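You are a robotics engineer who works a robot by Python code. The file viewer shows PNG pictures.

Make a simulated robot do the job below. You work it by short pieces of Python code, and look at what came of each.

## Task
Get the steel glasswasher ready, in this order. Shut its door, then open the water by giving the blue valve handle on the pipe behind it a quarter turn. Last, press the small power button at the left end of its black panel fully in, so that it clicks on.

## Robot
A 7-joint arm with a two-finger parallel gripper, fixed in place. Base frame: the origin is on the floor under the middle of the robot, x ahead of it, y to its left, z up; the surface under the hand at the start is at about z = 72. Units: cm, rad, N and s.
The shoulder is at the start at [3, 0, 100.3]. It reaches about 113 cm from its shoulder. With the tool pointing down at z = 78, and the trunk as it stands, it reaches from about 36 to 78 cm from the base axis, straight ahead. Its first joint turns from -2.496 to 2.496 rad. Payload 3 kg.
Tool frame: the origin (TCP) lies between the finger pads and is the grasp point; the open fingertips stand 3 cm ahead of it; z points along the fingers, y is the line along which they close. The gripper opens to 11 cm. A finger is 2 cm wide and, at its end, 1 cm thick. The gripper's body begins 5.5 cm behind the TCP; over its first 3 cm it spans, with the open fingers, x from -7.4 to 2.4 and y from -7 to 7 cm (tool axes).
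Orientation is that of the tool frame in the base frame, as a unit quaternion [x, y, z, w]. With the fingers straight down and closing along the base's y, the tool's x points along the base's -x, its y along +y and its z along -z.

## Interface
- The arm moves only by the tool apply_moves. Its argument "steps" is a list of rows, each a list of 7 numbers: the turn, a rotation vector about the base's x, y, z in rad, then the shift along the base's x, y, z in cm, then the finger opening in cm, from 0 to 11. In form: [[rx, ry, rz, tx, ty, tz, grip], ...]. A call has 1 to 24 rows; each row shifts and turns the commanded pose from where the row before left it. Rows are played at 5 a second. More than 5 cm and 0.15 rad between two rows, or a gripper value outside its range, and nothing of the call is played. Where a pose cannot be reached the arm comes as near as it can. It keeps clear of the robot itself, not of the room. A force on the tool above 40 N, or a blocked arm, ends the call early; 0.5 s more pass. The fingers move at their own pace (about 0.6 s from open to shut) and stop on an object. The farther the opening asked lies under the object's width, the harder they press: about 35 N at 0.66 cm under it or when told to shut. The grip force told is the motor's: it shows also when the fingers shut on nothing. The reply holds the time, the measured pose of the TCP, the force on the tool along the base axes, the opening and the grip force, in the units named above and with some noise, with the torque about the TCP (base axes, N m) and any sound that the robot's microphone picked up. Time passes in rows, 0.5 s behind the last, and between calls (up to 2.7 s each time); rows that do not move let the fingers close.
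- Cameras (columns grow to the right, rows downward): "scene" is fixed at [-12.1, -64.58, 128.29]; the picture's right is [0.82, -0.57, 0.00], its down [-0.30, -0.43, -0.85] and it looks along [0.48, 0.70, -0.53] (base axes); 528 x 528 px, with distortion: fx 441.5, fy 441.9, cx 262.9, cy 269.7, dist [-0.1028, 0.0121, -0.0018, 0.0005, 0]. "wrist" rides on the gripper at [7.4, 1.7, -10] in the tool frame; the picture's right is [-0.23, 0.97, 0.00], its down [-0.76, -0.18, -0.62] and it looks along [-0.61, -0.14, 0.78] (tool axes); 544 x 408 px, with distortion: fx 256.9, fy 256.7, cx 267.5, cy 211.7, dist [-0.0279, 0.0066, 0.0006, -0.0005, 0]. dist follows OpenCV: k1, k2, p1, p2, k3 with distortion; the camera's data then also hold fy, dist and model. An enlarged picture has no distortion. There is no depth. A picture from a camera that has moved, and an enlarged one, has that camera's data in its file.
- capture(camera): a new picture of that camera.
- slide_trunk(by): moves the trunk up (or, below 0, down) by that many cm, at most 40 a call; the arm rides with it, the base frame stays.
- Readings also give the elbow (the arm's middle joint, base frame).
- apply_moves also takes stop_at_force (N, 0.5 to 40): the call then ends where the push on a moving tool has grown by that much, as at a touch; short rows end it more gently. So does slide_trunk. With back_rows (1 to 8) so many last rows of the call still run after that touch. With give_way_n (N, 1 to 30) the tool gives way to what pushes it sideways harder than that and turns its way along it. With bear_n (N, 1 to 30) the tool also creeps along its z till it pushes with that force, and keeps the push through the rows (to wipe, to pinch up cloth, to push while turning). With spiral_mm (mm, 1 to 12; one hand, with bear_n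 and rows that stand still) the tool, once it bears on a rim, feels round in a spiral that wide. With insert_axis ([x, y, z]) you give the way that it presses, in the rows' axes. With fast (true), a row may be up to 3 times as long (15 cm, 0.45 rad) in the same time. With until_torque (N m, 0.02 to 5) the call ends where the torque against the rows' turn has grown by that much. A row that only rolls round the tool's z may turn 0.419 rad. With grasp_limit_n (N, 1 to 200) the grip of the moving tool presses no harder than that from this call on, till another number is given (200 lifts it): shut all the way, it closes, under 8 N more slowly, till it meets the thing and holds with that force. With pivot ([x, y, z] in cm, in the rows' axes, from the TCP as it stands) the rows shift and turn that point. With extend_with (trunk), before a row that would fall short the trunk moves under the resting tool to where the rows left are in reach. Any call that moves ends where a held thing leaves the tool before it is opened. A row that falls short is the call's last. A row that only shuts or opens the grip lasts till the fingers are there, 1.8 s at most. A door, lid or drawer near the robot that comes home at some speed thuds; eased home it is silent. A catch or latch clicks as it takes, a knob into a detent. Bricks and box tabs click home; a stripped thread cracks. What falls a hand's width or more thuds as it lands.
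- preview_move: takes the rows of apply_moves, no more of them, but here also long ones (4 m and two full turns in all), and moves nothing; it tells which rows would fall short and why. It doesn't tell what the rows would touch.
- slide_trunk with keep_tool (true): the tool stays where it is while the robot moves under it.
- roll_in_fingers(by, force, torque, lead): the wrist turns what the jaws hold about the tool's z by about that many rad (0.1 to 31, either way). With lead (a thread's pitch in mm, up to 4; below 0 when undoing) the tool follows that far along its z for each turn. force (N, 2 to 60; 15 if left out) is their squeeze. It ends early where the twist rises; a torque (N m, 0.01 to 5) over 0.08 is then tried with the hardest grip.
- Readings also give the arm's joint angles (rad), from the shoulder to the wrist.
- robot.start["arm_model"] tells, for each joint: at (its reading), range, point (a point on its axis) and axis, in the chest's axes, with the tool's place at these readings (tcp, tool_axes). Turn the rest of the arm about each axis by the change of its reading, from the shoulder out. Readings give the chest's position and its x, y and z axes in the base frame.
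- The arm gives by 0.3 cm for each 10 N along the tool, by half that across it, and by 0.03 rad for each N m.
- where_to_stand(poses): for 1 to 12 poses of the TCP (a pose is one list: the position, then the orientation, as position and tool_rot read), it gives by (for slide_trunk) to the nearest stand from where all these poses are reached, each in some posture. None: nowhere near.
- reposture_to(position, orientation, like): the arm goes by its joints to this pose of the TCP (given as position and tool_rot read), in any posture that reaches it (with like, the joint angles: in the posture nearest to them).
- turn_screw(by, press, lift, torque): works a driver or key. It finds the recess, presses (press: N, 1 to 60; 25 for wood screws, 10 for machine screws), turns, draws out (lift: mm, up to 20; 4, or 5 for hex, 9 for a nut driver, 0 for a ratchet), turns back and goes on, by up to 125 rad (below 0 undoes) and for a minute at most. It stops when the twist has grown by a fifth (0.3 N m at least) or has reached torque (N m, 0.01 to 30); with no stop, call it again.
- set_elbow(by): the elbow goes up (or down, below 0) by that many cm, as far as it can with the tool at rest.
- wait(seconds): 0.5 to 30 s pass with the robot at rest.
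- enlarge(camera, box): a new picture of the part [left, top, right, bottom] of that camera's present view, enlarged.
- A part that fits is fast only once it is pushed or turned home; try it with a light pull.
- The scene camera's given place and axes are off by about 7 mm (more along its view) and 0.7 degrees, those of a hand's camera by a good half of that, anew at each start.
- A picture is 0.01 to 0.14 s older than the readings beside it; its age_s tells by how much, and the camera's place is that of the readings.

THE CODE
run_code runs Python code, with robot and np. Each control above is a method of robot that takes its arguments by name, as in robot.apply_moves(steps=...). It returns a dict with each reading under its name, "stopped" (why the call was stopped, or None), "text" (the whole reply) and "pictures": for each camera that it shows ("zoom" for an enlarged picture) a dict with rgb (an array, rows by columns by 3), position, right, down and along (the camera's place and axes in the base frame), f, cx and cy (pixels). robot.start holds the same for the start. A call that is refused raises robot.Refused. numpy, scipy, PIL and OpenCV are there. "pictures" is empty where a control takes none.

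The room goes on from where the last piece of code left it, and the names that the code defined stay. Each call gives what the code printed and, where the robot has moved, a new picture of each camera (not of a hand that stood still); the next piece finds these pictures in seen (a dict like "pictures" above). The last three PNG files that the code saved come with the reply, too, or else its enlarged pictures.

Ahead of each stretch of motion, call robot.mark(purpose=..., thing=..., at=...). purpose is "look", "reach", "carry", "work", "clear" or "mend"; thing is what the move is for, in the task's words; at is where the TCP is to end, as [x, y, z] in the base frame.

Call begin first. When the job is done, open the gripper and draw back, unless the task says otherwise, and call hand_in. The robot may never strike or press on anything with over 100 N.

Request:
begin()

```text
The code runs in /workdir/runs/start0.
clock: 0.0
position: [53.12, 11.18, 102.88]
tool_rot: [0.0, 1.0, 0.0, -0.001]
wrist_force: [-0.3, -0.6, -0.8]
wrist_torque: [0.02, 0.03, 0.0]
gripper_width: 11.0
finger_force: 0.0
joint angles: [-0.257, 0.182, 0.047, 0.433, -0.106, 0.29, 0.278]
elbow: [37.33, 6.45, 144.13]
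trunk travel left (down, up): [-38.2, 10.8]
chest position: [0.11, 0.09, 108.73]
chest axes: [[1.0, 0.0002, -0.0006], [-0.0002, 1.0, 0.0], [0.0006, 0.0, 1.0]]
at 0 s; pictures: scene, wrist
```

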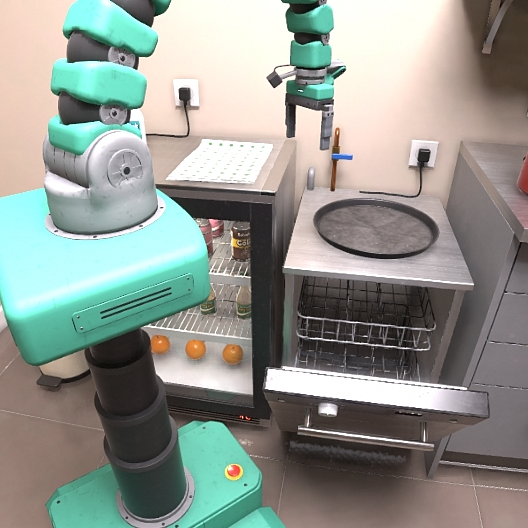

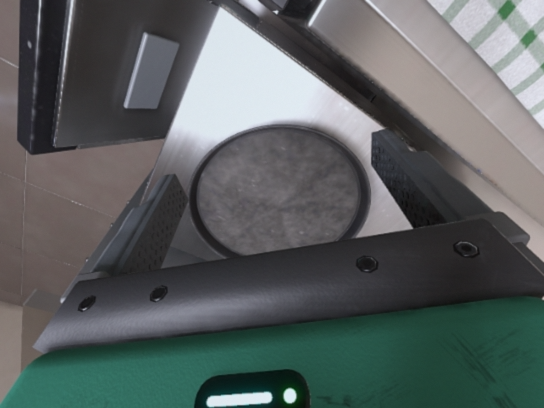

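```python
import numpy as np, cv2
from PIL import Image
st=robot.start
for k,v in st.items():
    if k not in ('pictures','text'): print(k,v)
for c,p in st['pictures'].items():
    print(c,{k:v for k,v in p.items() if k!='rgb'})
z1=robot.enlarge(camera='scene',box=[250,300,510,500])
z2=robot.enlarge(camera='scene',box=[290,110,390,210])
z3=robot.enlarge(camera='scene',box=[250,150,510,410])
for i,z in enumerate((z1,z2,z3)):
    p=z['pictures']['zoom']
    print({k:v for k,v in p.items() if k!='rgb'},p['rgb'].shape)
```

```text
stopped None
clock 0.0
position [53.12, 11.18, 102.88]
tool_rot [0.0, 1.0, 0.0, -0.001]
wrist_force [-0.3, -0.6, -0.8]
wrist_torque [0.02, 0.03, 0.0]
gripper_width 11.0
finger_force 0.0
joint angles [-0.257, 0.182, 0.047, 0.433, -0.106, 0.29, 0.278]
elbow [37.33, 6.45, 144.13]
trunk travel left (down, up) [-38.2, 10.8]
chest position [0.11, 0.09, 108.73]
chest axes [[1.0, 0.0002, -0.0006], [-0.0002, 1.0, 0.0], [0.0006, 0.0, 1.0]]
arm_model {'at': [-0.25674, 0.18151, 0.04765, 0.43284, -0.10716, 0.28885, 0.27663], 'range': [[-2.46091, 2.46091], [-0.41888, 0.64577], [-0.62832, 0.62832], [-0.29671, 0.64577], [-2.86234, 2.86234], [-0.68068, 0.68068], [-3.00197, 3.00197]], 'point': [[2.94, 0.0, -8.35], [6.66, 0.98, 13.96], [13.95, 2.54, 26.27], [37.34, 6.68, 35.6], [42.62, 8.18, 30.94], [53.01, 11.13, 13.93], [53.02, 11.13, 7.93]], 'axis': [[0.0006, 0.0, -1.0], [-0.7618, 2.9017, -0.0004], [1.6551, 0.4344, -1.0353], [-0.8204, 3.9014, 0.3255], [0.7334, 0.2082, -0.6471], [-0.8198, 2.8858, -0.0006], [0.0004, -0.0001, -1.0]], 'slides': [False, False, False, False, False, False, False], 'tcp': [53.02, 11.12, -5.57], 'tool_axes': [[-1.0, -0.0001, -0.0004], [-0.0001, 1.0, -0.0001], [0.0004, -0.0001, -1.0]]}
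scene {'position': array([-12.1 , -64.58, 128.29]), 'right': array([ 0.8224, -0.569 ,  0.    ]), 'down': array([-0.3008, -0.4347, -0.8489]), 'along': array([ 0.483 ,  0.6981, -0.5286]), 'f': 441.5, 'cx': 262.9, 'cy': 269.7, 'fy': 441.9, 'dist': array([-0.1028,  0.0121, -0.0018,  0.0005,  0.    ]), 'model': 'radial', 'age_s': 0.056}
wrist {'position': array([ 45.64,  12.92, 112.88]), 'right': array([ 0.2267,  0.9739, -0.001 ]), 'down': array([ 0.7621, -0.1768,  0.6228]), 'along': array([ 0.6065, -0.142 , -0.7823]), 'f': 256.9, 'cx': 267.5, 'cy': 211.7, 'fy': 256.7, 'dist': array([-0.0279,  0.0066,  0.0006, -0.0005,  0.    ]), 'model': 'radial', 'age_s': 0.033}
{'position': array([-12.1 , -64.58, 128.29]), 'right': array([ 0.8224, -0.569 ,  0.    ]), 'down': array([-0.3008, -0.4347, -0.8489]), 'along': array([ 0.483 ,  0.6981, -0.5286]), 'f': 840.1, 'cx': 25.3, 'cy': 0.5, 'age_s': 0.056} (528, 528, 3)
{'position': array([-12.1 , -64.58, 128.29]), 'right': array([ 0.8224, -0.569 ,  0.    ]), 'down': array([-0.3008, -0.4347, -0.8489]), 'along': array([ 0.483 ,  0.6981, -0.5286]), 'f': 2264.5, 'cx': -138.5, 'cy': 834.4, 'age_s': 0.056} (528, 528, 3)
{'position': array([-12.1 , -64.58, 128.29]), 'right': array([ 0.8224, -0.569 ,  0.    ]), 'down': array([-0.3008, -0.4347, -0.8489]), 'along': array([ 0.483 ,  0.6981, -0.5286]), 'f': 858.0, 'cx': 25.3, 'cy': 241.6, 'age_s': 0.056} (528, 528, 3)
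at 0 s; pictures: 002_zoom.png, 003_zoom.png, 004_zoom.png
```

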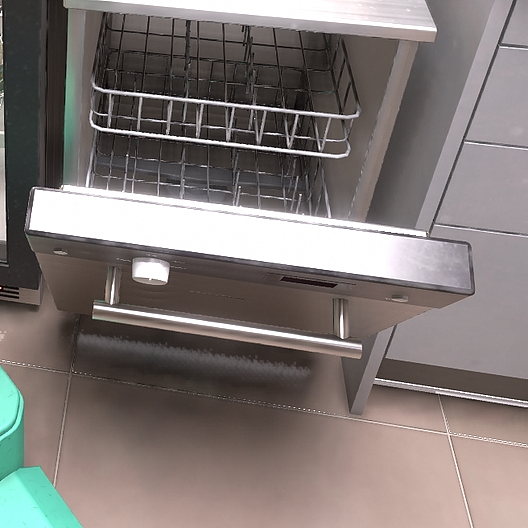

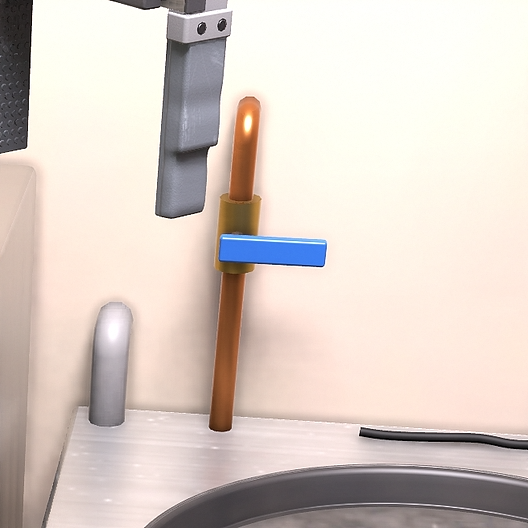

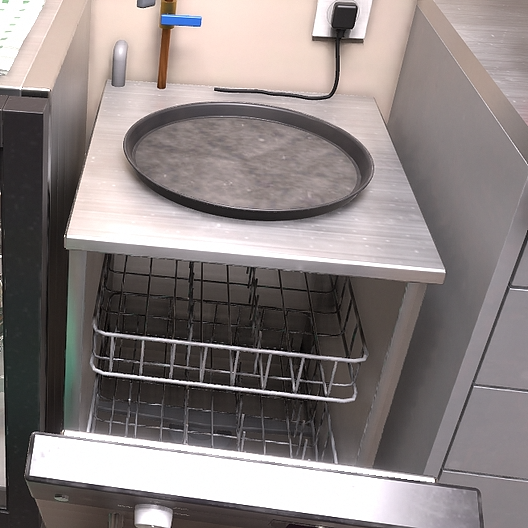

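```python
from scipy.spatial.transform import Rotation as R
def ray(p,u,v):
    f=p['f']; fy=p.get('fy',f)
    K=np.array([[f,0,p['cx']],[0,fy,p['cy']],[0,0,1.]])
    d=np.array(p.get('dist',np.zeros(5)),float)
    x,y=cv2.undistortPointsIter(np.array([[[u,v]]],float),K,d,None,None,(3,100,1e-9))[0,0]
    r=x*np.array(p['right'])+y*np.array(p['down'])+np.array(p['along'])
    return np.array(p['position'],float), r/np.linalg.norm(r)
def proj(p,P):
    P=np.atleast_2d(np.array(P,float))-p['position']
    Q=np.stack([P@p['right'],P@p['down'],P@p['along']],1)
    f=p['f']; fy=p.get('fy',f)
    K=np.array([[f,0,p['cx']],[0,fy,p['cy']],[0,0,1.]])
    d=np.array(p.get('dist',np.zeros(5)),float)
    return cv2.projectPoints(Q,np.zeros(3),np.zeros(3),K,d)[0][:,0]
def onplane(p,u,v,P0,n):
    o,r=ray(p,u,v); n=np.array(n,float)
    return o+r*((np.array(P0)-o)@n)/(r@n)
def onz(p,u,v,z): return onplane(p,u,v,[0,0,z],[0,0,1])
def tri(*obs):
    A=np.zeros((3,3));b=np.zeros(3);rs=[]
    for p,u,v in obs:
        o,r=ray(p,u,v);M=np.eye(3)-np.outer(r,r);A+=M;b+=M@o;rs.append((o,M))
    X=np.linalg.solve(A,b)
    return X,[round(float(np.linalg.norm(M@(X-o))),2) for o,M in rs]
np.set_printoptions(precision=2,suppress=True)
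S0=st['pictures']['scene'];W0=st['pictures']['wrist']
Z1,Z2,Z3=[z['pictures']['zoom'] for z in (z1,z2,z3)]
for n,(u,v) in dict(FL=(65,236),FR=(446,270),BL=(107,81),BR=(374,97)).items():
    print(n,onz(Z3,u,v,72),onz(Z3,u,v,71.5))
print(tri((Z3,65,236),(W0,219,7)))
print('floor',onz(Z1,357,414,0),onz(Z1,349,413,0),onz(Z1,363,415,0))
Image.fromarray(W0['rgb']).resize((1088,816),Image.LANCZOS).save('w.png')
a=robot.enlarge(camera='scene',box=[255,350,345,440])['pictures']['zoom']
b=robot.enlarge(camera='scene',box=[400,360,500,460])['pictures']['zoom']
Image.fromarray(a['rgb']).resize((1056,1056),Image.LANCZOS).save('a.png')
Image.fromarray(b['rgb']).resize((1056,1056),Image.LANCZOS).save('b.png')
ZA,ZB=a,b
```

```text
FL [44.19  8.02 72.  ] [44.69  8.66 71.5 ]
FR [ 76.5  -23.66  72.  ] [ 77.29 -23.29  71.5 ]
BL [81.94 45.85 72.  ] [82.77 46.83 71.5 ]
BR [114.62  14.28  72.  ] [115.75  14.98  71.5 ]
(array([43.77,  7.22, 72.56]), [0.16, 0.16])
floor [ 77.32 -29.41   0.  ] [ 76.4  -28.56   0.  ] [ 77.97 -30.07   0.  ]
at 0 s; pictures: w.png, a.png, b.png
```

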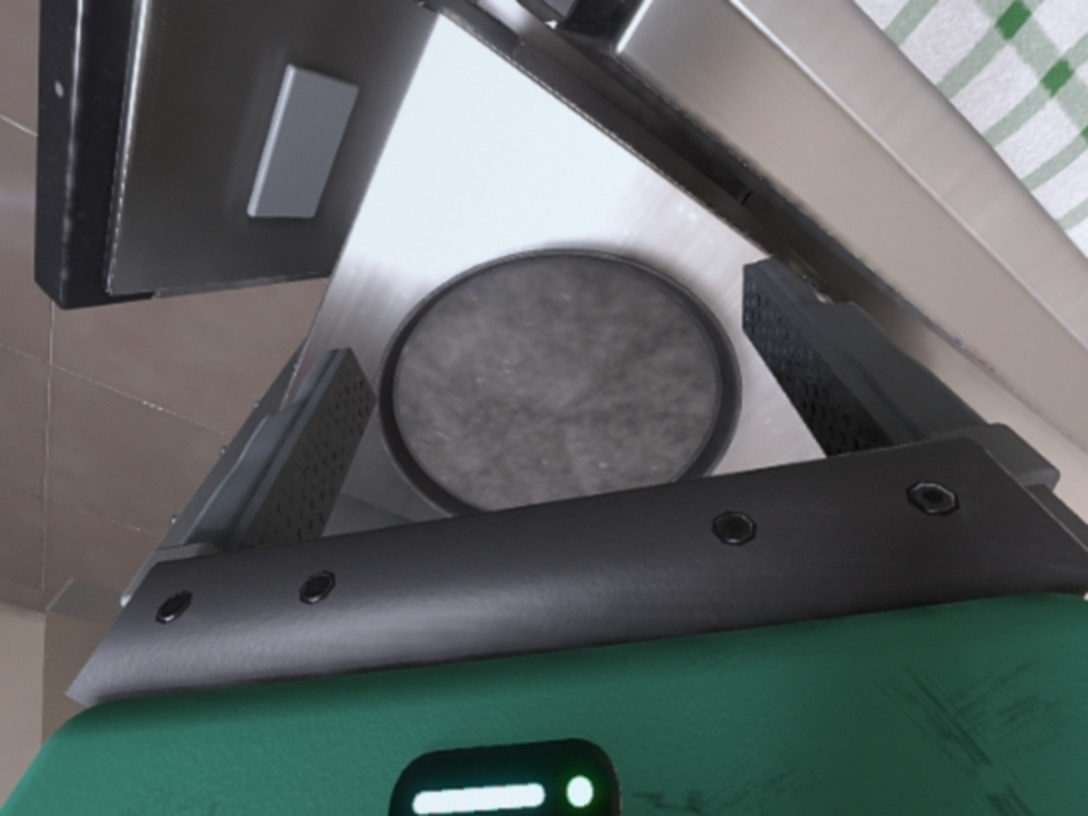

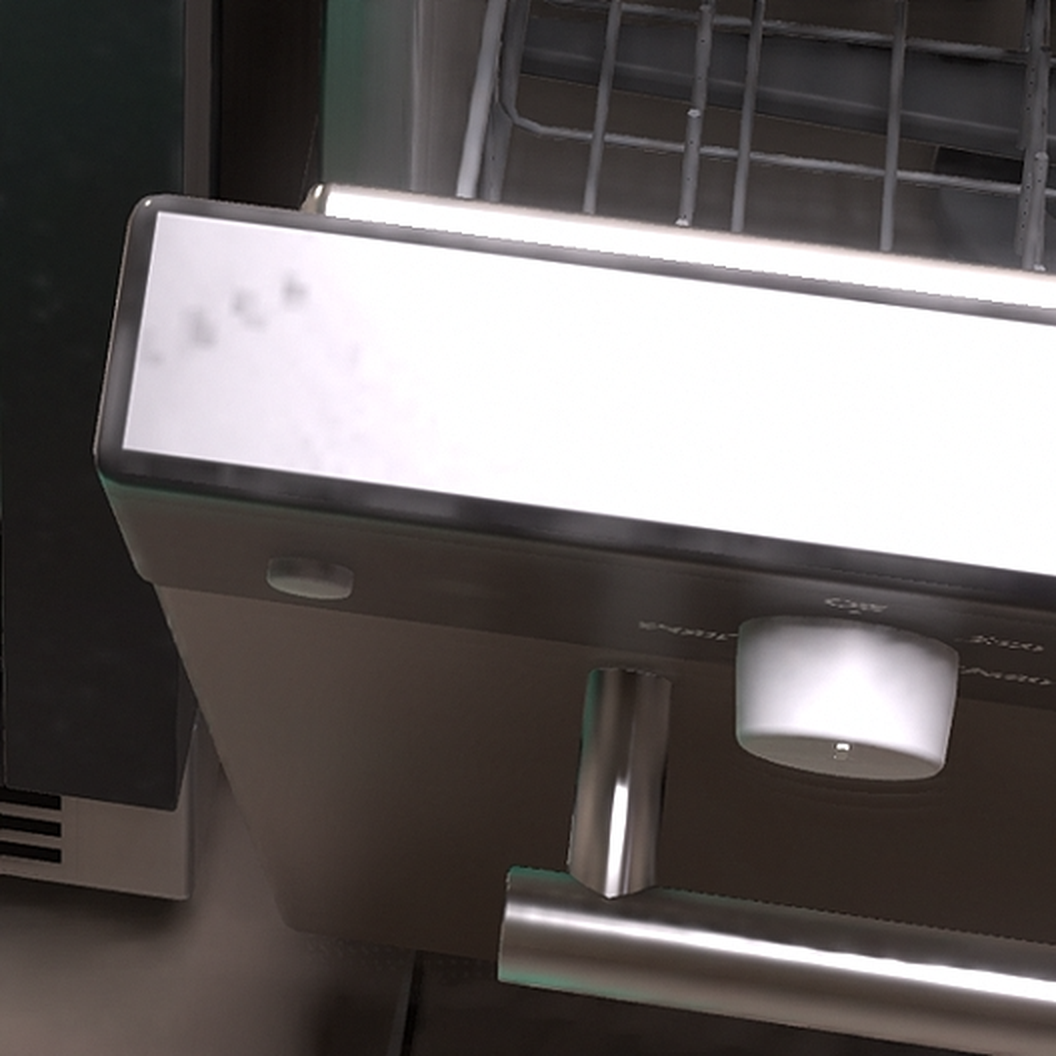

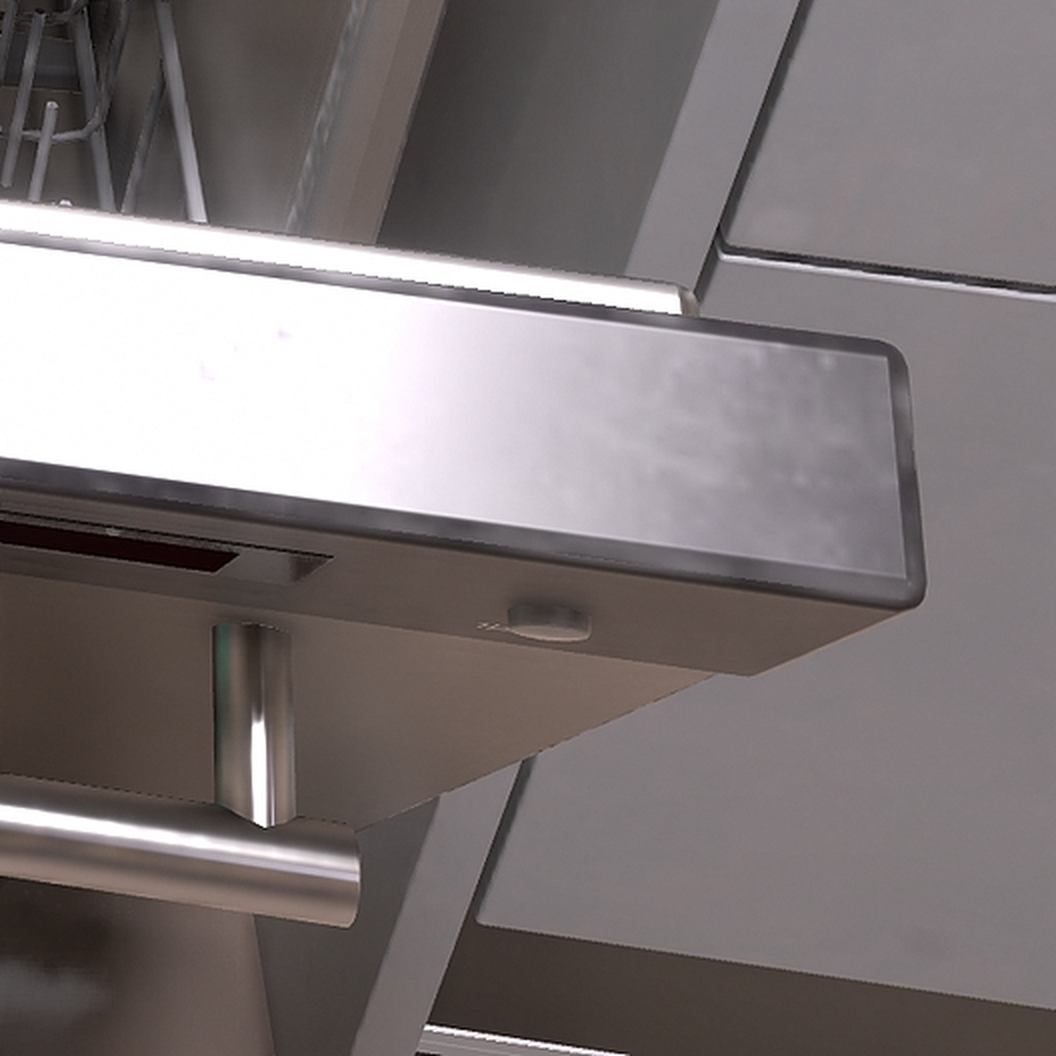

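```python
O=np.array([44.1,7.9,0.]);ang=np.deg2rad(45.4)
Wv=np.array([np.cos(ang),np.sin(ang),0]);Uv=np.array([np.sin(ang),-np.cos(ang),0]);Zv=np.array([0,0,1.])
M=np.stack([Uv,Wv,Zv],1)
def toM(P): return (np.array(P)-O)@M
def toB(m): return O+M@np.array(m,float)
def onu(p,x,y,u): return toM(onplane(p,x,y,toB([u,0,0]),Uv))
def onw(p,x,y,w): return toM(onplane(p,x,y,toB([0,w,0]),Wv))
print('cam',toM(S0['position']),'robot',toM([0,0,0]),'tcp',toM(st['position']))
print('door right outer top',toM(tri((ZB,926/2,600/2),(W0,35/2,280/2))[0]),tri((ZB,926/2,600/2),(W0,35/2,280/2))[1])
print('door right inner top',toM(tri((ZB,903/2,343/2),(W0,63/2,308/2))[0]),tri((ZB,903/2,343/2),(W0,63/2,308/2))[1])
print('liner right inner top',toM(tri((ZB,693/2,290/2),(W0,110/2,291/2))[0]),tri((ZB,693/2,290/2),(W0,110/2,291/2))[1])
for z in (54,56,58,60,62,64):
    print(z,'outer',toM(onz(ZA,95/2,468/2,z)),toM(onz(ZB,926/2,603/2,z)),'inner',toM(onz(ZA,135/2,197/2,z)),toM(onz(ZB,905/2,341/2,z)))
for z in (48,50,52,54):
    print(z,'panel low',toM(onz(ZA,140/2,580/2,z)),toM(onz(ZB,752/2,676/2,z)))
for z in (8,10,12,14,16):
    print(z,'door low',toM(onz(ZA,288/2,928/2,z)),toM(onz(ZB,355/2,830/2,z)))
for w in (46,48,50,52,54):
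    print(w,'valve',onw(Z2,237,249,w),onw(Z2,326,253,w),'pipe',onw(Z2,220,430,w),onw(Z2,249,97,w))
print(toM(onz(Z2,220,428,72.2)))
for w in (-2,0,2,4,6,8):
    print(w,'rack',onw(Z3,93,325,w),onw(Z3,368,355,w))
```

```text
cam [ 10.88 -91.07 128.29] robot [-25.85 -36.59   0.  ] tcp [  4.12   8.67 102.88]
door right outer top [ 44.46 -30.09  60.83] [0.17, 0.17]
door right inner top [ 44.42 -25.84  63.3 ] [0.24, 0.24]
liner right inner top [ 41.6  -22.81  61.02] [0.29, 0.29]
54 outer [ -1.   -23.67  54.  ] [ 48.04 -23.86  54.  ] inner [ -1.45 -16.28  54.  ] [ 49.57 -16.22  54.  ]
56 outer [ -0.68 -25.48  56.  ] [ 47.04 -25.67  56.  ] inner [ -1.12 -18.29  56.  ] [ 48.53 -18.23  56.  ]
58 outer [ -0.36 -27.3   58.  ] [ 46.04 -27.48  58.  ] inner [ -0.79 -20.31  58.  ] [ 47.49 -20.25  58.  ]
60 outer [ -0.04 -29.11  60.  ] [ 45.04 -29.29  60.  ] inner [ -0.46 -22.32  60.  ] [ 46.44 -22.26  60.  ]
62 outer [  0.28 -30.93  62.  ] [ 44.04 -31.1   62.  ] inner [ -0.13 -24.33  62.  ] [ 45.4  -24.28  62.  ]
64 outer [  0.6  -32.74  64.  ] [ 43.04 -32.91  64.  ] inner [  0.21 -26.35  64.  ] [ 44.36 -26.29  64.  ]
48 panel low [ -0.52 -21.04  48.  ] [ 46.6  -21.25  48.  ]
50 panel low [ -0.24 -22.78  50.  ] [ 45.71 -22.99  50.  ]
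52 panel low [  0.04 -24.52  52.  ] [ 44.82 -24.73  52.  ]
54 panel low [  0.33 -26.27  54.  ] [ 43.93 -26.47  54.  ]
8 door low [0.07 2.03 8.  ] [50.1   4.92  8.  ]
10 door low [ 0.25  0.48 10.  ] [49.45  3.32 10.  ]
12 door low [ 0.43 -1.06 12.  ] [48.79  1.73 12.  ]
14 door low [ 0.61 -2.61 14.  ] [48.14  0.13 14.  ]
16 door low [ 0.79 -4.16 16.  ] [47.49 -1.47 16.  ]
46 valve [ 9.99 46.   85.89] [15.3  46.   85.93] pipe [ 9.93 46.   74.26] [ 9.9 46.  94.9]
48 valve [ 9.98 48.   85.27] [15.36 48.   85.31] pipe [ 9.92 48.   73.48] [ 9.89 48.   94.42]
50 valve [ 9.97 50.   84.65] [15.43 50.   84.7 ] pipe [ 9.91 50.   72.69] [ 9.88 50.   93.93]
52 valve [ 9.95 52.   84.03] [15.49 52.   84.08] pipe [ 9.89 52.   71.9 ] [ 9.86 52.   93.44]
54 valve [ 9.94 54.   83.41] [15.56 54.   83.46] pipe [ 9.88 54.   71.11] [ 9.85 54.   92.95]
[ 9.88 51.59 72.2 ]
-2 rack [ 4.22 -2.   60.18] [38.49 -2.   60.04]
0 rack [ 4.07  0.   58.65] [39.11  0.   58.5 ]
2 rack [ 3.93  2.   57.12] [39.73  2.   56.97]
4 rack [ 3.78  4.   55.59] [40.35  4.   55.44]
6 rack [ 3.63  6.   54.06] [40.97  6.   53.9 ]
8 rack [ 3.48  8.   52.53] [41.59  8.   52.37]
at 0 s; pictures: none, as the robot has not moved
```

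```python
from scipy.spatial.transform import Slerp
def Rtilt(th,yaw=0.,roll=0.):
    # tool tilted th from straight down toward +W (yawed about z), rolled about its own z
    z=np.sin(th)*Wv-np.cos(th)*Zv; x=-np.cos(th)*Wv-np.sin(th)*Zv; y=np.cross(z,x)
    return R.from_rotvec([0,0,yaw])*R.from_matrix(np.stack([x,y,z],1))*R.from_rotvec([0,0,roll])
def bez(P,t):
    P=[np.array(p,float) for p in P]
    while len(P)>1: P=[(1-t)*a+t*b for a,b in zip(P[:-1],P[1:])]
    return P[0]
def ease(n,k=3):
    v=np.array([min(1,(i+1)/(k+1),(n-i)/(k+1)) for i in range(n)],float); return np.cumsum(v)/v.sum()
def curve(P,R0,R1,g0,g1,n,rs=(0,1),gs=(0,1),k=3):
    T=np.linspace(0,1,400);C=np.array([bez(P,t) for t in T]);L=np.r_[0,np.cumsum(np.linalg.norm(np.diff(C,axis=0),axis=1))]
    sl=Slerp([0,1],R.concatenate([R0,R1]));out=[]
    for s in ease(n,k):
        t=np.interp(s*L[-1],L,T)
        out.append((bez(P,t),sl(float(np.clip((s-rs[0])/(rs[1]-rs[0]),0,1))),g0+(g1-g0)*float(np.clip((s-gs[0])/(gs[1]-gs[0]),0,1))))
    return out
def rows(p0,R0,poses):
    o=[]
    for p,Rr,g in poses:
        o.append([*map(float,(Rr*R0.inv()).as_rotvec()),*map(float,np.array(p)-p0),float(g)]);p0=np.array(p);R0=Rr
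    a=np.array(o);print('rows',len(o),'max turn %.3f shift %.2f'%(np.linalg.norm(a[:,:3],axis=1).max(),np.linalg.norm(a[:,3:6],axis=1).max()))
    return o
def pose(r): return np.array(r['position'],float),R.from_quat(r['tool_rot'])
def rep(r):
    print(r['text']);print('M pos',toM(r['position']),'M force',np.array(r['wrist_force'])@M,'M torque',np.array(r['wrist_torque'])@M)
d=np.deg2rad
p0,R0=pose(st)
Rp=Rtilt(d(55))
path=curve([p0,toB([12,-18,98]),toB([20.5,-42,80]),toB([20.5,-36.2,58.6])],R0,Rp,11,0,22,rs=(0,.9),gs=(.1,.6))
r1=rows(p0,R0,path)
print(robot.preview_move(steps=r1)['text'])
def P7(m,Rr): return [*map(float,toB(m)),*map(float,Rr.as_quat())]
tests={'push0':P7([20.5,-36,58.6],Rp),'push1':P7([20.5,-3,67.7],Rp),
'v_right':P7([9.9,47,85],Rtilt(d(90),0,d(-90))),'v_left':P7([9.9,47,85],Rtilt(d(90),0,d(90))),'v_up':P7([9.9,47,85],Rtilt(d(90),0,d(180))),'v_down':P7([9.9,47,85],Rtilt(d(90),0,0)),
'b55':P7([4,-6,66],Rtilt(d(55))),'b75':P7([4,-6,66],Rtilt(d(75))),'b90':P7([4,-6,66],Rtilt(d(90)))}
for k,v in tests.items():
    print(k,R.from_quat(v[3:]).as_matrix()[:,0]@M,robot.where_to_stand(poses=[v])['text'])
print(robot.preview_move(steps=rows(p0,R0,[path[7],path[14],path[-1],(toB([20.5,-18,65.5]),Rp,0),(toB([20.5,-2,67.7]),Rp,0)]))['text'])
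for n,(x,y) in dict(knobL=(736,650),knobR=(960,660),btnL=(267,575),btnR=(354,580),btn=(310,583)).items():
    nrm=M@np.array([0,-np.cos(d(31)),-np.sin(d(31))])
    print(n,toM(onplane(ZA,x/2,y/2,toB([0,-30,60.8]),nrm)))
print('display',toM(onplane(Z1,280,278,toB([0,-30,60.8]),nrm)))
```

```text
rows 22 max turn 0.072 shift 3.82
every row is in reach
push0 [-0.   -0.57 -0.82] by: 0.0
push1 [-0.   -0.57 -0.82] by: 0.0
v_right [ 1. -0. -0.] by: 0.0
v_left [-1.  0. -0.] by: 0.0
v_up [-0.  0.  1.] by: 0.0
v_down [ 0.  0. -1.] by: 0.0
b55 [-0.   -0.57 -0.82] by: 0.0
b75 [-0.   -0.26 -0.97] by: 0.0
b90 [ 0.  0. -1.] by: -10.0
rows 5 max turn 0.502 shift 26.42
every row is in reach
knobL [ 11.59 -25.73  53.69]
knobR [ 15.63 -26.77  55.42]
btnL [  2.76 -26.3   54.65]
btnR [  4.44 -26.65  55.23]
btn [  3.56 -26.19  54.46]
display [ 27.13 -27.25  56.23]
at 0 s; pictures: scene, wrist
```

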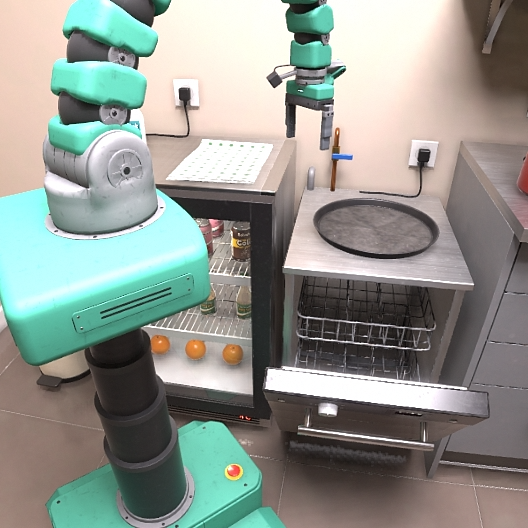

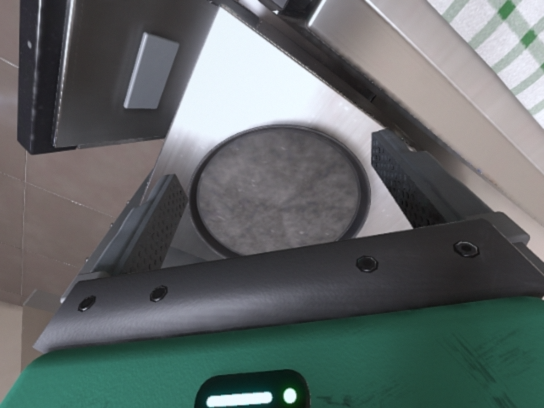

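```python
tgt=toB([21.5,-36.2,58.6])
path=curve([p0,toB([12,-18,98]),toB([21.5,-42,80]),tgt],R0,Rp,11,0,22,rs=(0,.9),gs=(.1,.6))
robot.mark(purpose='reach',thing='glasswasher door',at=[float(x) for x in tgt])
r=robot.apply_moves(steps=rows(p0,R0,path));rep(r)
cp,cR=tgt,Rp
```

```text
rows 22 max turn 0.072 shift 3.83
clock: 5.7
position: [34.08, -32.99, 58.68]
tool_rot: [-0.342, 0.818, 0.177, 0.428]
wrist_force: [0.7, 0.3, 0.3]
wrist_torque: [-0.03, 0.01, 0.03]
gripper_width: 0.0
finger_force: 27.2
joint angles: [0.864, 0.632, 0.26, 0.243, 0.935, 0.424, -2.962]
elbow: [19.8, -41.72, 96.27]
joints allow a turn about the tool's z of: [5.934, 0.0]
trunk travel left (down, up): [-38.2, 10.8]
chest position: [0.09, 0.03, 108.91]
chest axes: [[1.0, 0.0001, -0.0003], [-0.0001, 1.0, 0.0001], [0.0003, -0.0001, 1.0]]
M pos [ 21.58 -36.15  58.68] M force [0.29 0.71 0.3 ] M torque [-0.03 -0.01  0.03]
at 6 s; pictures: scene, wrist
```

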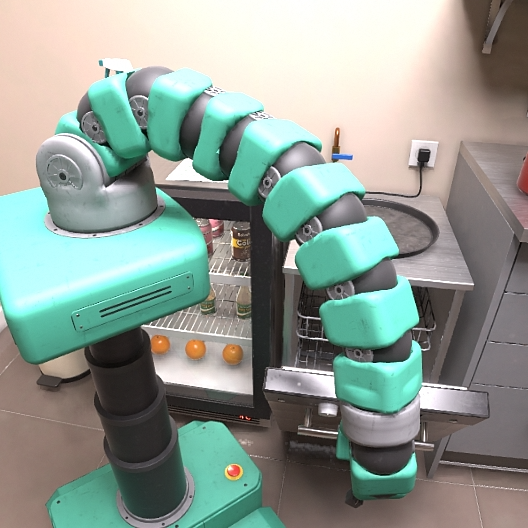

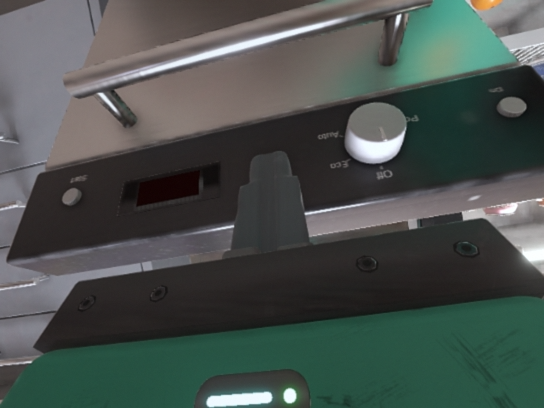

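```python
W1=seen['wrist']
def T(*o):
    X,e=tri(*o);return toM(X),e
print('on',T((ZA,310/2,585/2),(W1,512,105)))
print('start',T((ZB,550/2,628/2),(W1,71,196)))
print('knob',T((ZA,842/2,757/2),(W1,377,122)))
print('top right',T((ZB,926/2,603/2),(W1,6,261)))
print('panel low right',T((ZB,752/2,676/2),(W1,39,173)))
print('panel low left',T((ZA,140/2,580/2),(W1,529,65)))
print('handle ends',T((ZB,360/2,880/2),(W1,68,85)))
H=np.array([1.0,12.1])
def rot2(v,a): return np.array([v[0]*np.cos(a)-v[1]*np.sin(a),v[0]*np.sin(a)+v[1]*np.cos(a)])
c0=np.array([-28.3,58.0])
off=(Rp.apply([-0.8,0,3])@M)[1:]
def tcp_at(a): # a: how far the door has been closed
    c=H+rot2(c0-H,-a); return toB([21.5,*(c-off)])
for a in (-4,0,10,20,28,31): print(a,toM(tcp_at(d(a))))
A=-4.8+(31+4.8)*ease(24)
print(robot.preview_move(steps=rows(cp,cR,[(tcp_at(d(a)),Rp,0) for a in A]))['text'])
```

```text
on (array([  3.44, -26.98,  54.98]), [0.29, 0.29])
start (array([ 39.89, -27.64,  55.13]), [0.72, 0.72])
knob (array([ 13.56, -28.5 ,  54.36]), [0.1, 0.1])
top right (array([ 45.38, -29.95,  59.83]), [0.74, 0.74])
panel low right (array([ 45.17, -25.42,  51.84]), [0.77, 0.77])
panel low left (array([ -0.15, -24.51,  51.66]), [0.27, 0.27])
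handle ends (array([ 38.17, -27.1 ,  45.35]), [0.84, 0.84])
-4 [ 21.5  -34.35  56.91]
0 [ 21.5  -31.22  59.07]
10 [ 21.5  -22.8   63.46]
20 [ 21.5  -13.75  66.32]
28 [21.5  -6.24 67.45]
31 [21.5  -3.39 67.6 ]
rows 24 max turn 0.000 shift 2.47
every row is in reach
at 6 s; pictures: scene, wrist
```

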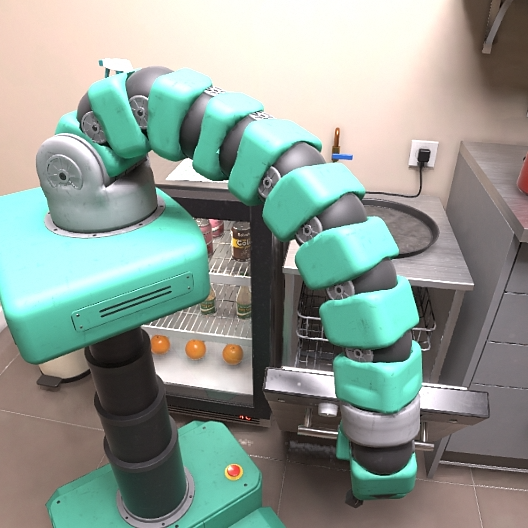

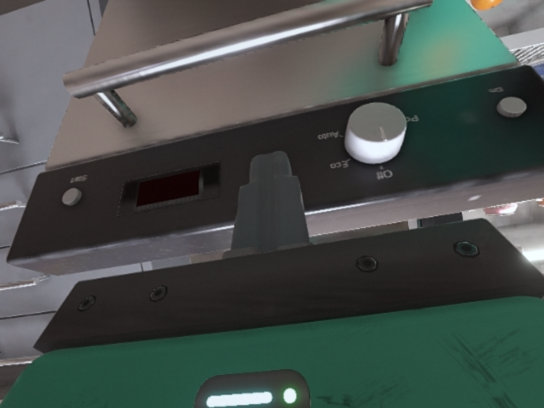

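```python
c0=np.array([-28.1,57.6])
A=-4.8+(26+4.8)*ease(24,5)
ps=[]
e0=cp-tcp_at(d(-4.8))
for a in A:
    k=np.clip((-1.0-a)/3.8,0,1)
    ps.append((tcp_at(d(a))+k*e0,Rp,0))
robot.mark(purpose='work',thing='glasswasher door',at=[float(x) for x in tcp_at(d(31))])
r=robot.apply_moves(steps=rows(cp,cR,ps));rep(r)
cp=ps[-1][0]
```

```text
rows 24 max turn 0.000 shift 1.53
clock: 10.8
position: [53.58, -13.42, 66.99]
tool_rot: [-0.342, 0.819, 0.176, 0.427]
wrist_force: [-2.1, -5.8, -0.5]
wrist_torque: [-0.08, 0.08, -0.1]
gripper_width: 0.0
finger_force: 27.5
joint angles: [1.442, 0.557, -0.559, 0.321, 1.852, 0.262, -2.892]
elbow: [32.27, -28.9, 103.51]
joints allow a turn about the tool's z of: [6.109, -0.349]
trunk travel left (down, up): [-38.2, 10.8]
chest position: [0.03, 0.09, 108.74]
chest axes: [[1.0, 0.0, -0.0004], [0.0, 1.0, 0.0003], [0.0004, -0.0003, 1.0]]
M pos [21.72 -8.52 66.99] M force [ 2.58 -5.6  -0.5 ] M torque [-0.11  0.   -0.1 ]
at 11 s; pictures: scene, wrist
```

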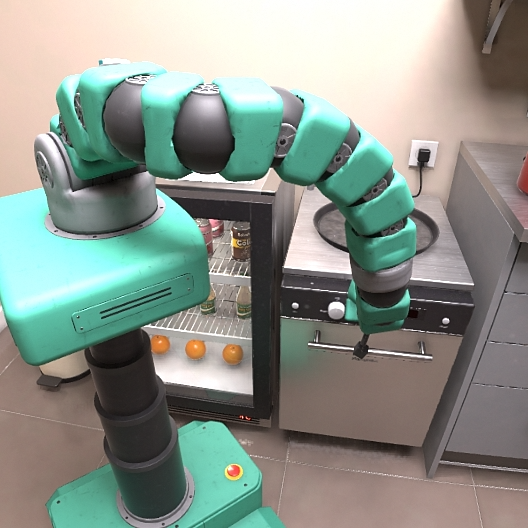

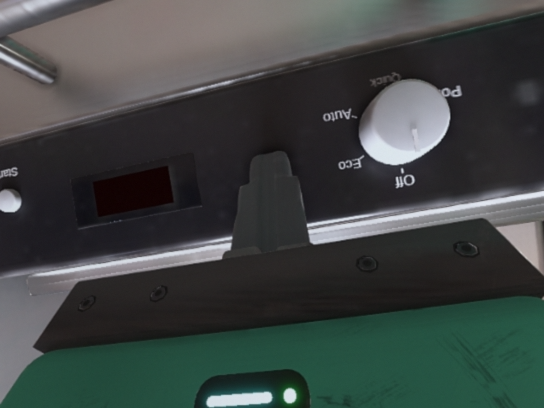

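```python
ps=[(tcp_at(d(a)),Rp,0) for a in np.linspace(26,32.5,21)[1:]]
rr=rows(cp,cR,ps)
print(robot.preview_move(steps=rr)['text'])
r=robot.apply_moves(steps=rr,stop_at_force=26);rep(r)
```

```text
rows 20 max turn 0.000 shift 0.31
every row is in reach
clock: 14.7
position: [56.08, -10.65, 67.26]
tool_rot: [-0.341, 0.821, 0.176, 0.422]
wrist_force: [-2.2, -3.9, -0.3]
wrist_torque: [-0.01, 0.05, -0.02]
gripper_width: 0.0
finger_force: 27.4
joint angles: [1.347, 0.555, -0.552, 0.318, 1.925, 0.253, -2.883]
elbow: [34.98, -26.43, 103.84]
joints allow a turn about the tool's z of: [6.109, -0.349]
trunk travel left (down, up): [-38.3, 10.7]
chest position: [0.03, -0.11, 108.74]
chest axes: [[1.0, 0.0, -0.0004], [0.0, 1.0, 0.0002], [0.0004, -0.0002, 1.0]]
heard: click
stopped in row 17: the force on the tool changed by as much as was asked; the commanded pose now lies on the row's line, as far along as the tool got
M pos [21.56 -4.8  67.26] M force [ 1.17 -4.32 -0.3 ] M torque [-0.04  0.03 -0.02]
at 15 s; pictures: scene, wrist
```

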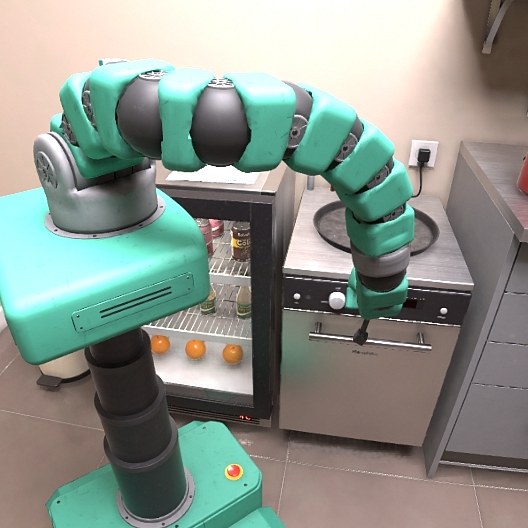

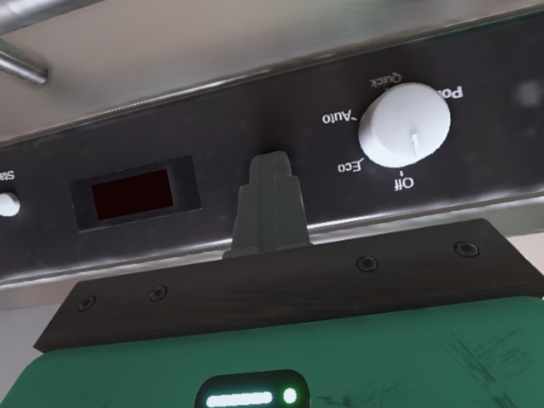

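```python
W2=seen['wrist'];S2=seen['scene'];rd=r
def zoom(cam,box,name):
    p=robot.enlarge(camera=cam,box=box)['pictures']['zoom']
    h,w=p['rgb'].shape[:2]
    Image.fromarray(p['rgb']).resize((2*w,2*h),Image.LANCZOS).save(name);return p
ZC=zoom('scene',[270,255,350,335],'a.png')
ZD=zoom('scene',[410,265,490,345],'b.png')
ZE=zoom('scene',[265,250,485,470],'c.png')
```

```text
at 15 s; pictures: a.png, b.png, c.png
```

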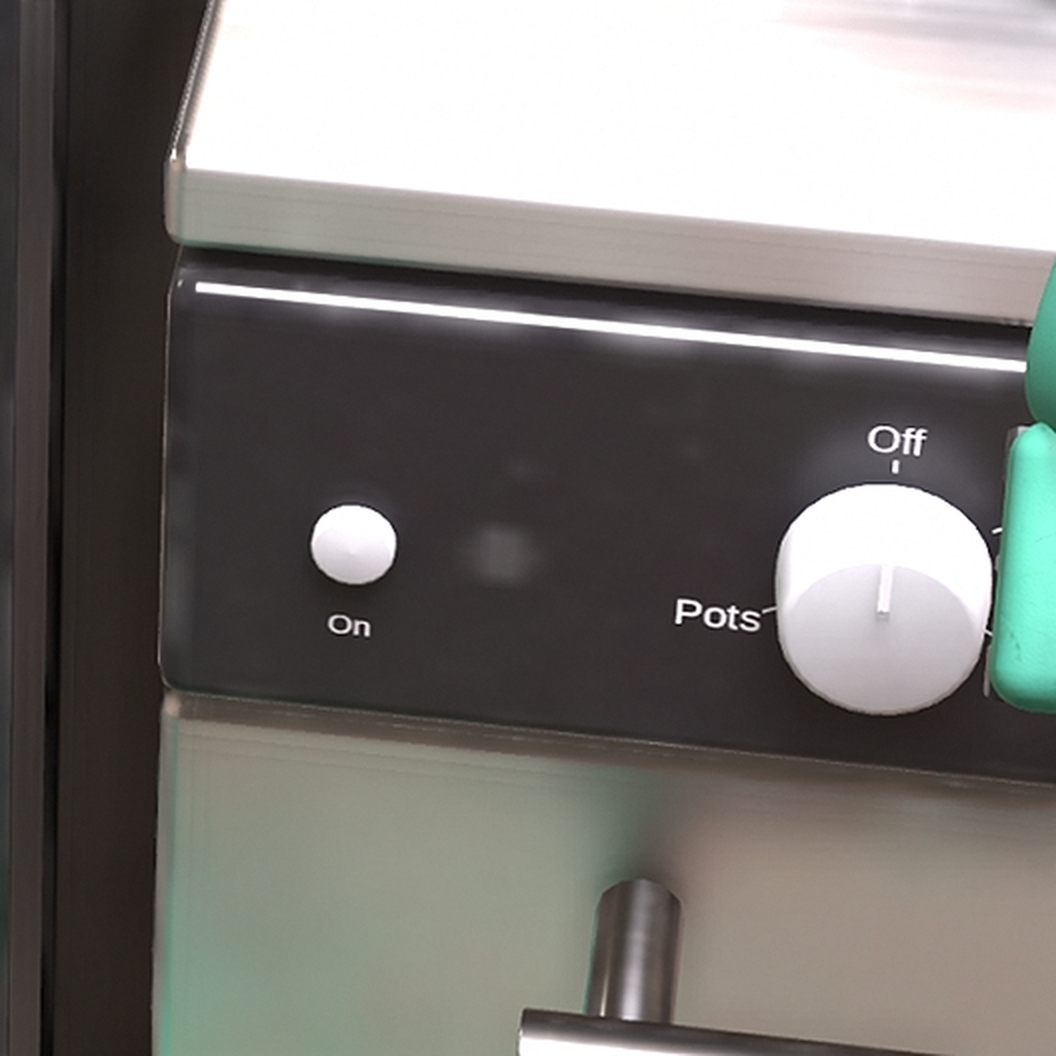

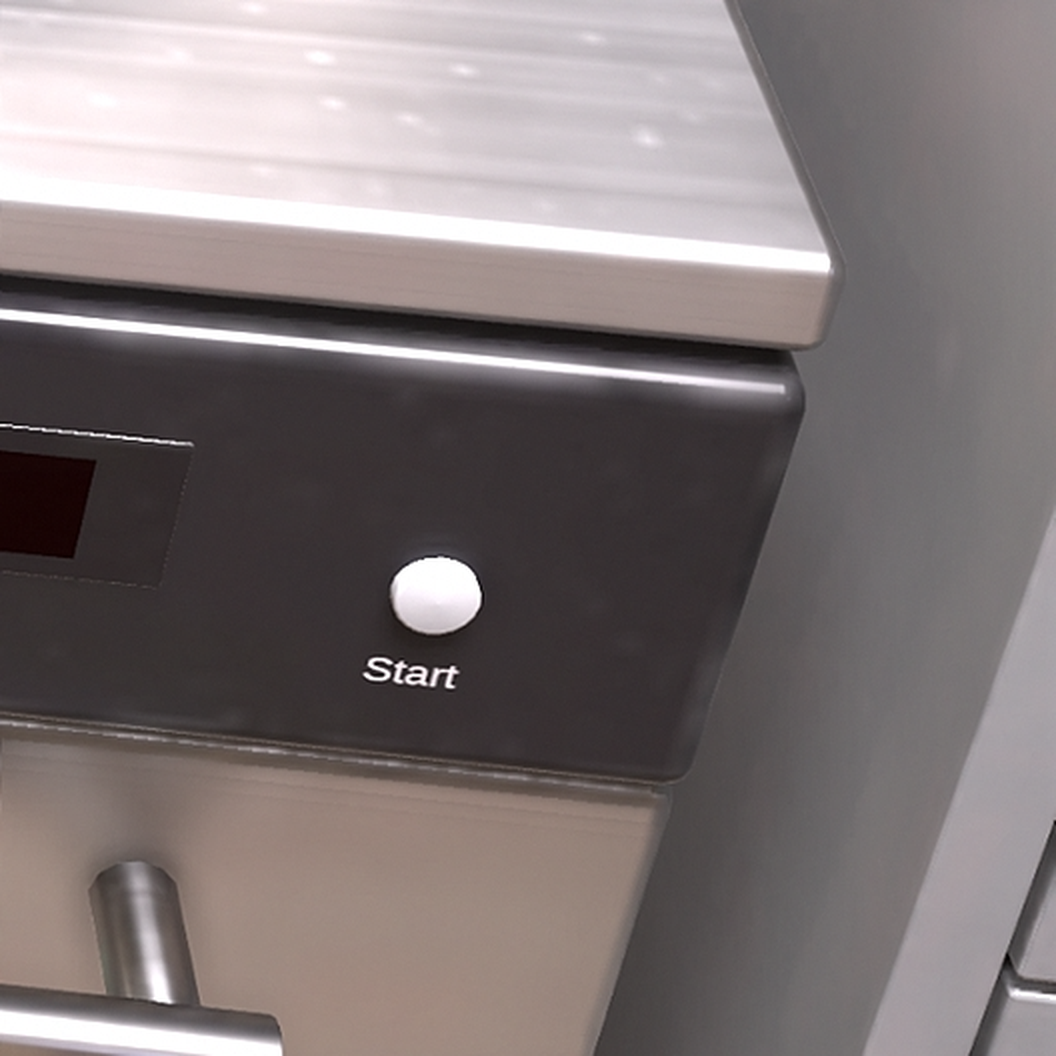

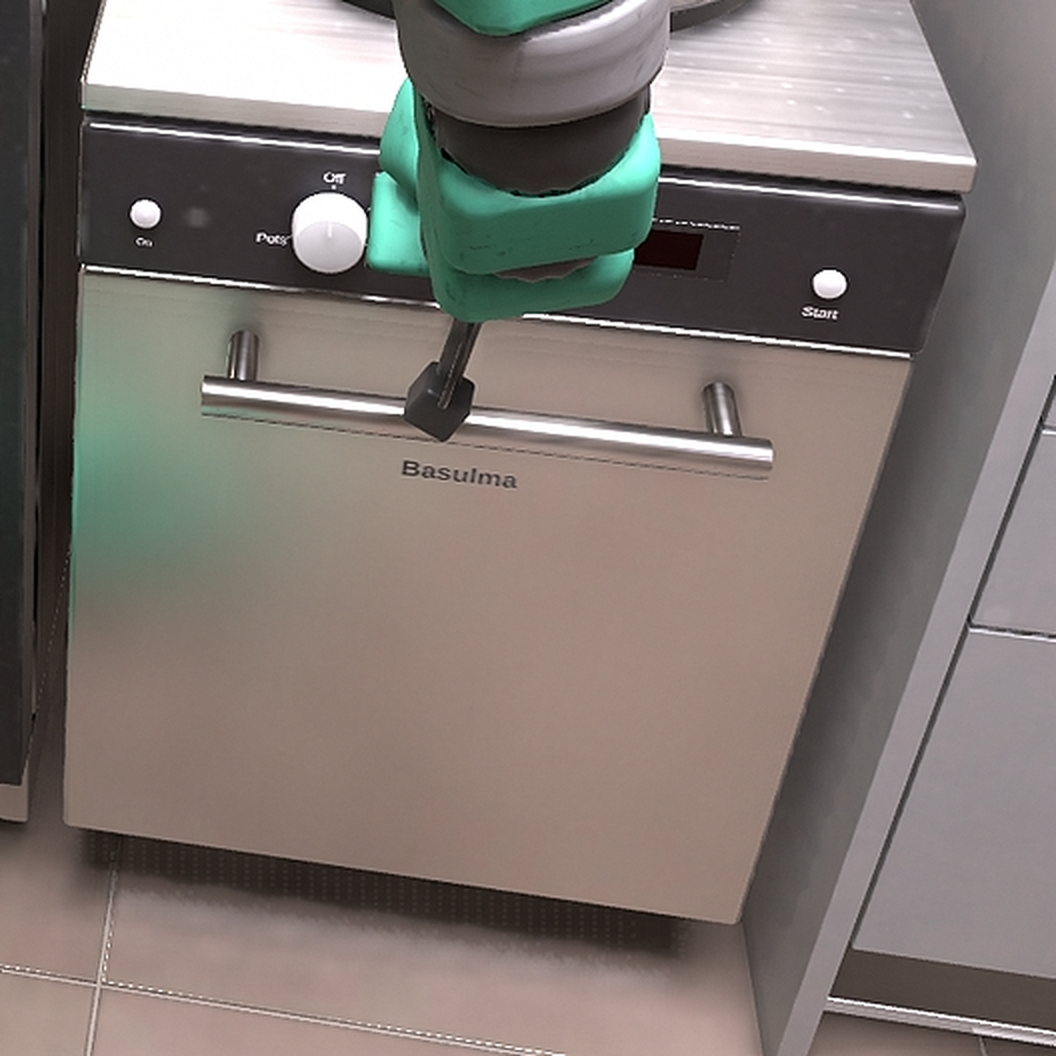

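```python
cp,cR=pose(rd)
print('fridge corner',T((S0,276,193),(W0,620/2,50/2)))
print('tray',[toM(onz(Z3,x,y,74.5)) for x,y in [(123,145),(375,168),(260,210),(230,102)]])
for roll in (-90,90):
    Rv=Rtilt(d(90),0,d(roll))
    tgt=toB([12.5,37,85.5])
    path=curve([cp,toB([21.5,-16,76]),toB([17,-10,98]),toB([12.5,12,89]),tgt],cR,Rv,0,6,24,rs=(.08,.92),gs=(.4,.9))
    rr=rows(cp,cR,path)
    pv=robot.preview_move(steps=rr);print(roll,{k:v for k,v in pv.items() if k!='pictures'})
    for s in (-1,1):
        ps=path[2::3]+[(toB([12.5,47,85]),Rv,6),(toB([11.7,47,85-s*1.8]),Rtilt(d(90),0,d(roll+s*45)),0),(toB([9.9,47,85-s*2.6]),Rtilt(d(90),0,d(roll+s*90)),0)]
        print(' ',s,robot.preview_move(steps=rows(cp,cR,ps))['text'])
for p,Rr,g in path: print(toM(p))
```

```text
fridge corner (array([-3.33,  8.02, 87.78]), [0.08, 0.08])
tray [array([ 5.37, 22.52, 74.5 ]), array([40.08, 21.18, 74.5 ]), array([23.84,  6.54, 74.5 ]), array([21.06, 41.46, 74.5 ])]
rows 24 max turn 0.094 shift 3.14
-90 {'stopped': None, 'text': 'would fall short: row 5, 6, 7, 8, 9, 10, 11, 12, 13, 14, 15, 16, 17, 18, 19, 20, 21 (row 5: joint 3, 7 at its end (1 is at the shoulder); short by 2.1 cm and 0.07 rad; another posture of the arm reaches the last pose; with extend_with the robot looks for a place from which the rows are in reach)', 'would fall short': 'row 5, 6, 7, 8, 9, 10, 11, 12, 13, 14, 15, 16, 17, 18, 19, 20, 21 (row 5: joint 3, 7 at its end (1 is at the shoulder); short by 2.1 cm and 0.07 rad; another posture of the arm reaches the last pose; with extend_with the robot looks for a place from which the rows are in reach)'}
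rows 11 max turn 0.785 shift 10.01
  -1 would fall short: row 2, 3, 4, 5, 6, 7, 8, 9, 10, 11 (row 2: joint 3, 7 at its end (1 is at the shoulder); short by 5.7 cm and 0.175 rad; another posture of the arm reaches the last pose; with extend_with the robot looks for a place from which the rows are in reach)
rows 11 max turn 0.785 shift 10.01
  1 would fall short: row 2, 3, 4, 5, 6, 7, 8, 9, 10, 11 (row 2: joint 3, 7 at its end (1 is at the shoulder); short by 5.7 cm and 0.175 rad; another posture of the arm reaches the last pose; with extend_with the robot looks for a place from which the rows are in reach)
rows 24 max turn 0.094 shift 3.14
90 {'stopped': None, 'text': 'every row is in reach', 'every row is in reach': ''}
rows 11 max turn 0.785 shift 10.01
  -1 every row is in reach
rows 11 max turn 0.785 shift 10.01
  1 every row is in reach
[21.55 -5.4  67.76]
[21.5  -6.51 68.87]
[21.35 -7.9  70.76]
[21.   -9.17 73.59]
[20.5  -9.72 76.63]
[19.85 -9.48 79.68]
[19.08 -8.42 82.52]
[18.26 -6.6  84.93]
[17.43 -4.22 86.78]
[16.66 -1.46 88.06]
[15.97  1.48 88.86]
[15.35  4.53 89.29]
[14.81  7.61 89.42]
[14.33 10.71 89.34]
[13.92 13.81 89.1 ]
[13.56 16.91 88.75]
[13.26 20.   88.3 ]
[13.01 23.09 87.81]
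[12.81 26.17 87.28]
[12.66 29.26 86.74]
[12.56 32.35 86.22]
[12.51 34.67 85.84]
[12.5  36.22 85.61]
[12.5 37.  85.5]
at 15 s; pictures: scene, wrist
```

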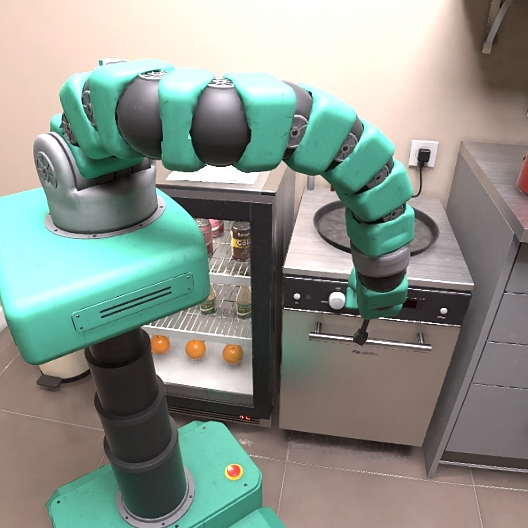

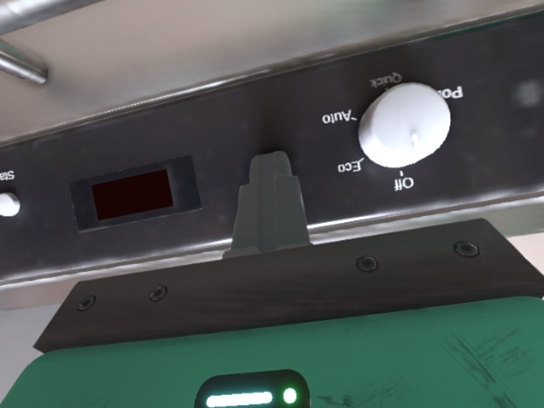

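```python
Rv=Rtilt(d(90),0,d(90))
tgt=toB([12.5,37,85.3])
path=curve([cp,toB([21.5,-16,76]),toB([17,-10,98]),toB([12.5,12,89]),tgt],cR,Rv,0,5.5,24,rs=(.08,.92),gs=(.4,.9))
robot.mark(purpose='reach',thing='blue valve handle',at=[float(x) for x in toB([12.5,46.5,85])])
r=robot.apply_moves(steps=rows(cp,cR,path));rep(r)
cp,cR=tgt,Rv
```

```text
rows 24 max turn 0.094 shift 3.14
clock: 20.0
position: [78.95, 25.51, 85.3]
tool_rot: [0.273, 0.654, 0.651, 0.272]
wrist_force: [-0.6, -0.2, 0.3]
wrist_torque: [-0.05, 0.02, 0.01]
gripper_width: 5.57
finger_force: 0.0
joint angles: [-0.033, 0.527, -0.052, 0.304, 2.47, 0.431, -1.358]
elbow: [51.21, 4.39, 106.5]
joints allow a turn about the tool's z of: [4.363, -1.571]
trunk travel left (down, up): [-38.3, 10.7]
chest position: [0.07, -0.08, 108.74]
chest axes: [[1.0, 0.0, -0.0008], [0.0, 1.0, 0.0], [0.0008, 0.0, 1.0]]
M pos [12.45 37.01 85.3 ] M force [-0.29 -0.56  0.3 ] M torque [-0.05 -0.02  0.01]
at 20 s; pictures: scene, wrist
```

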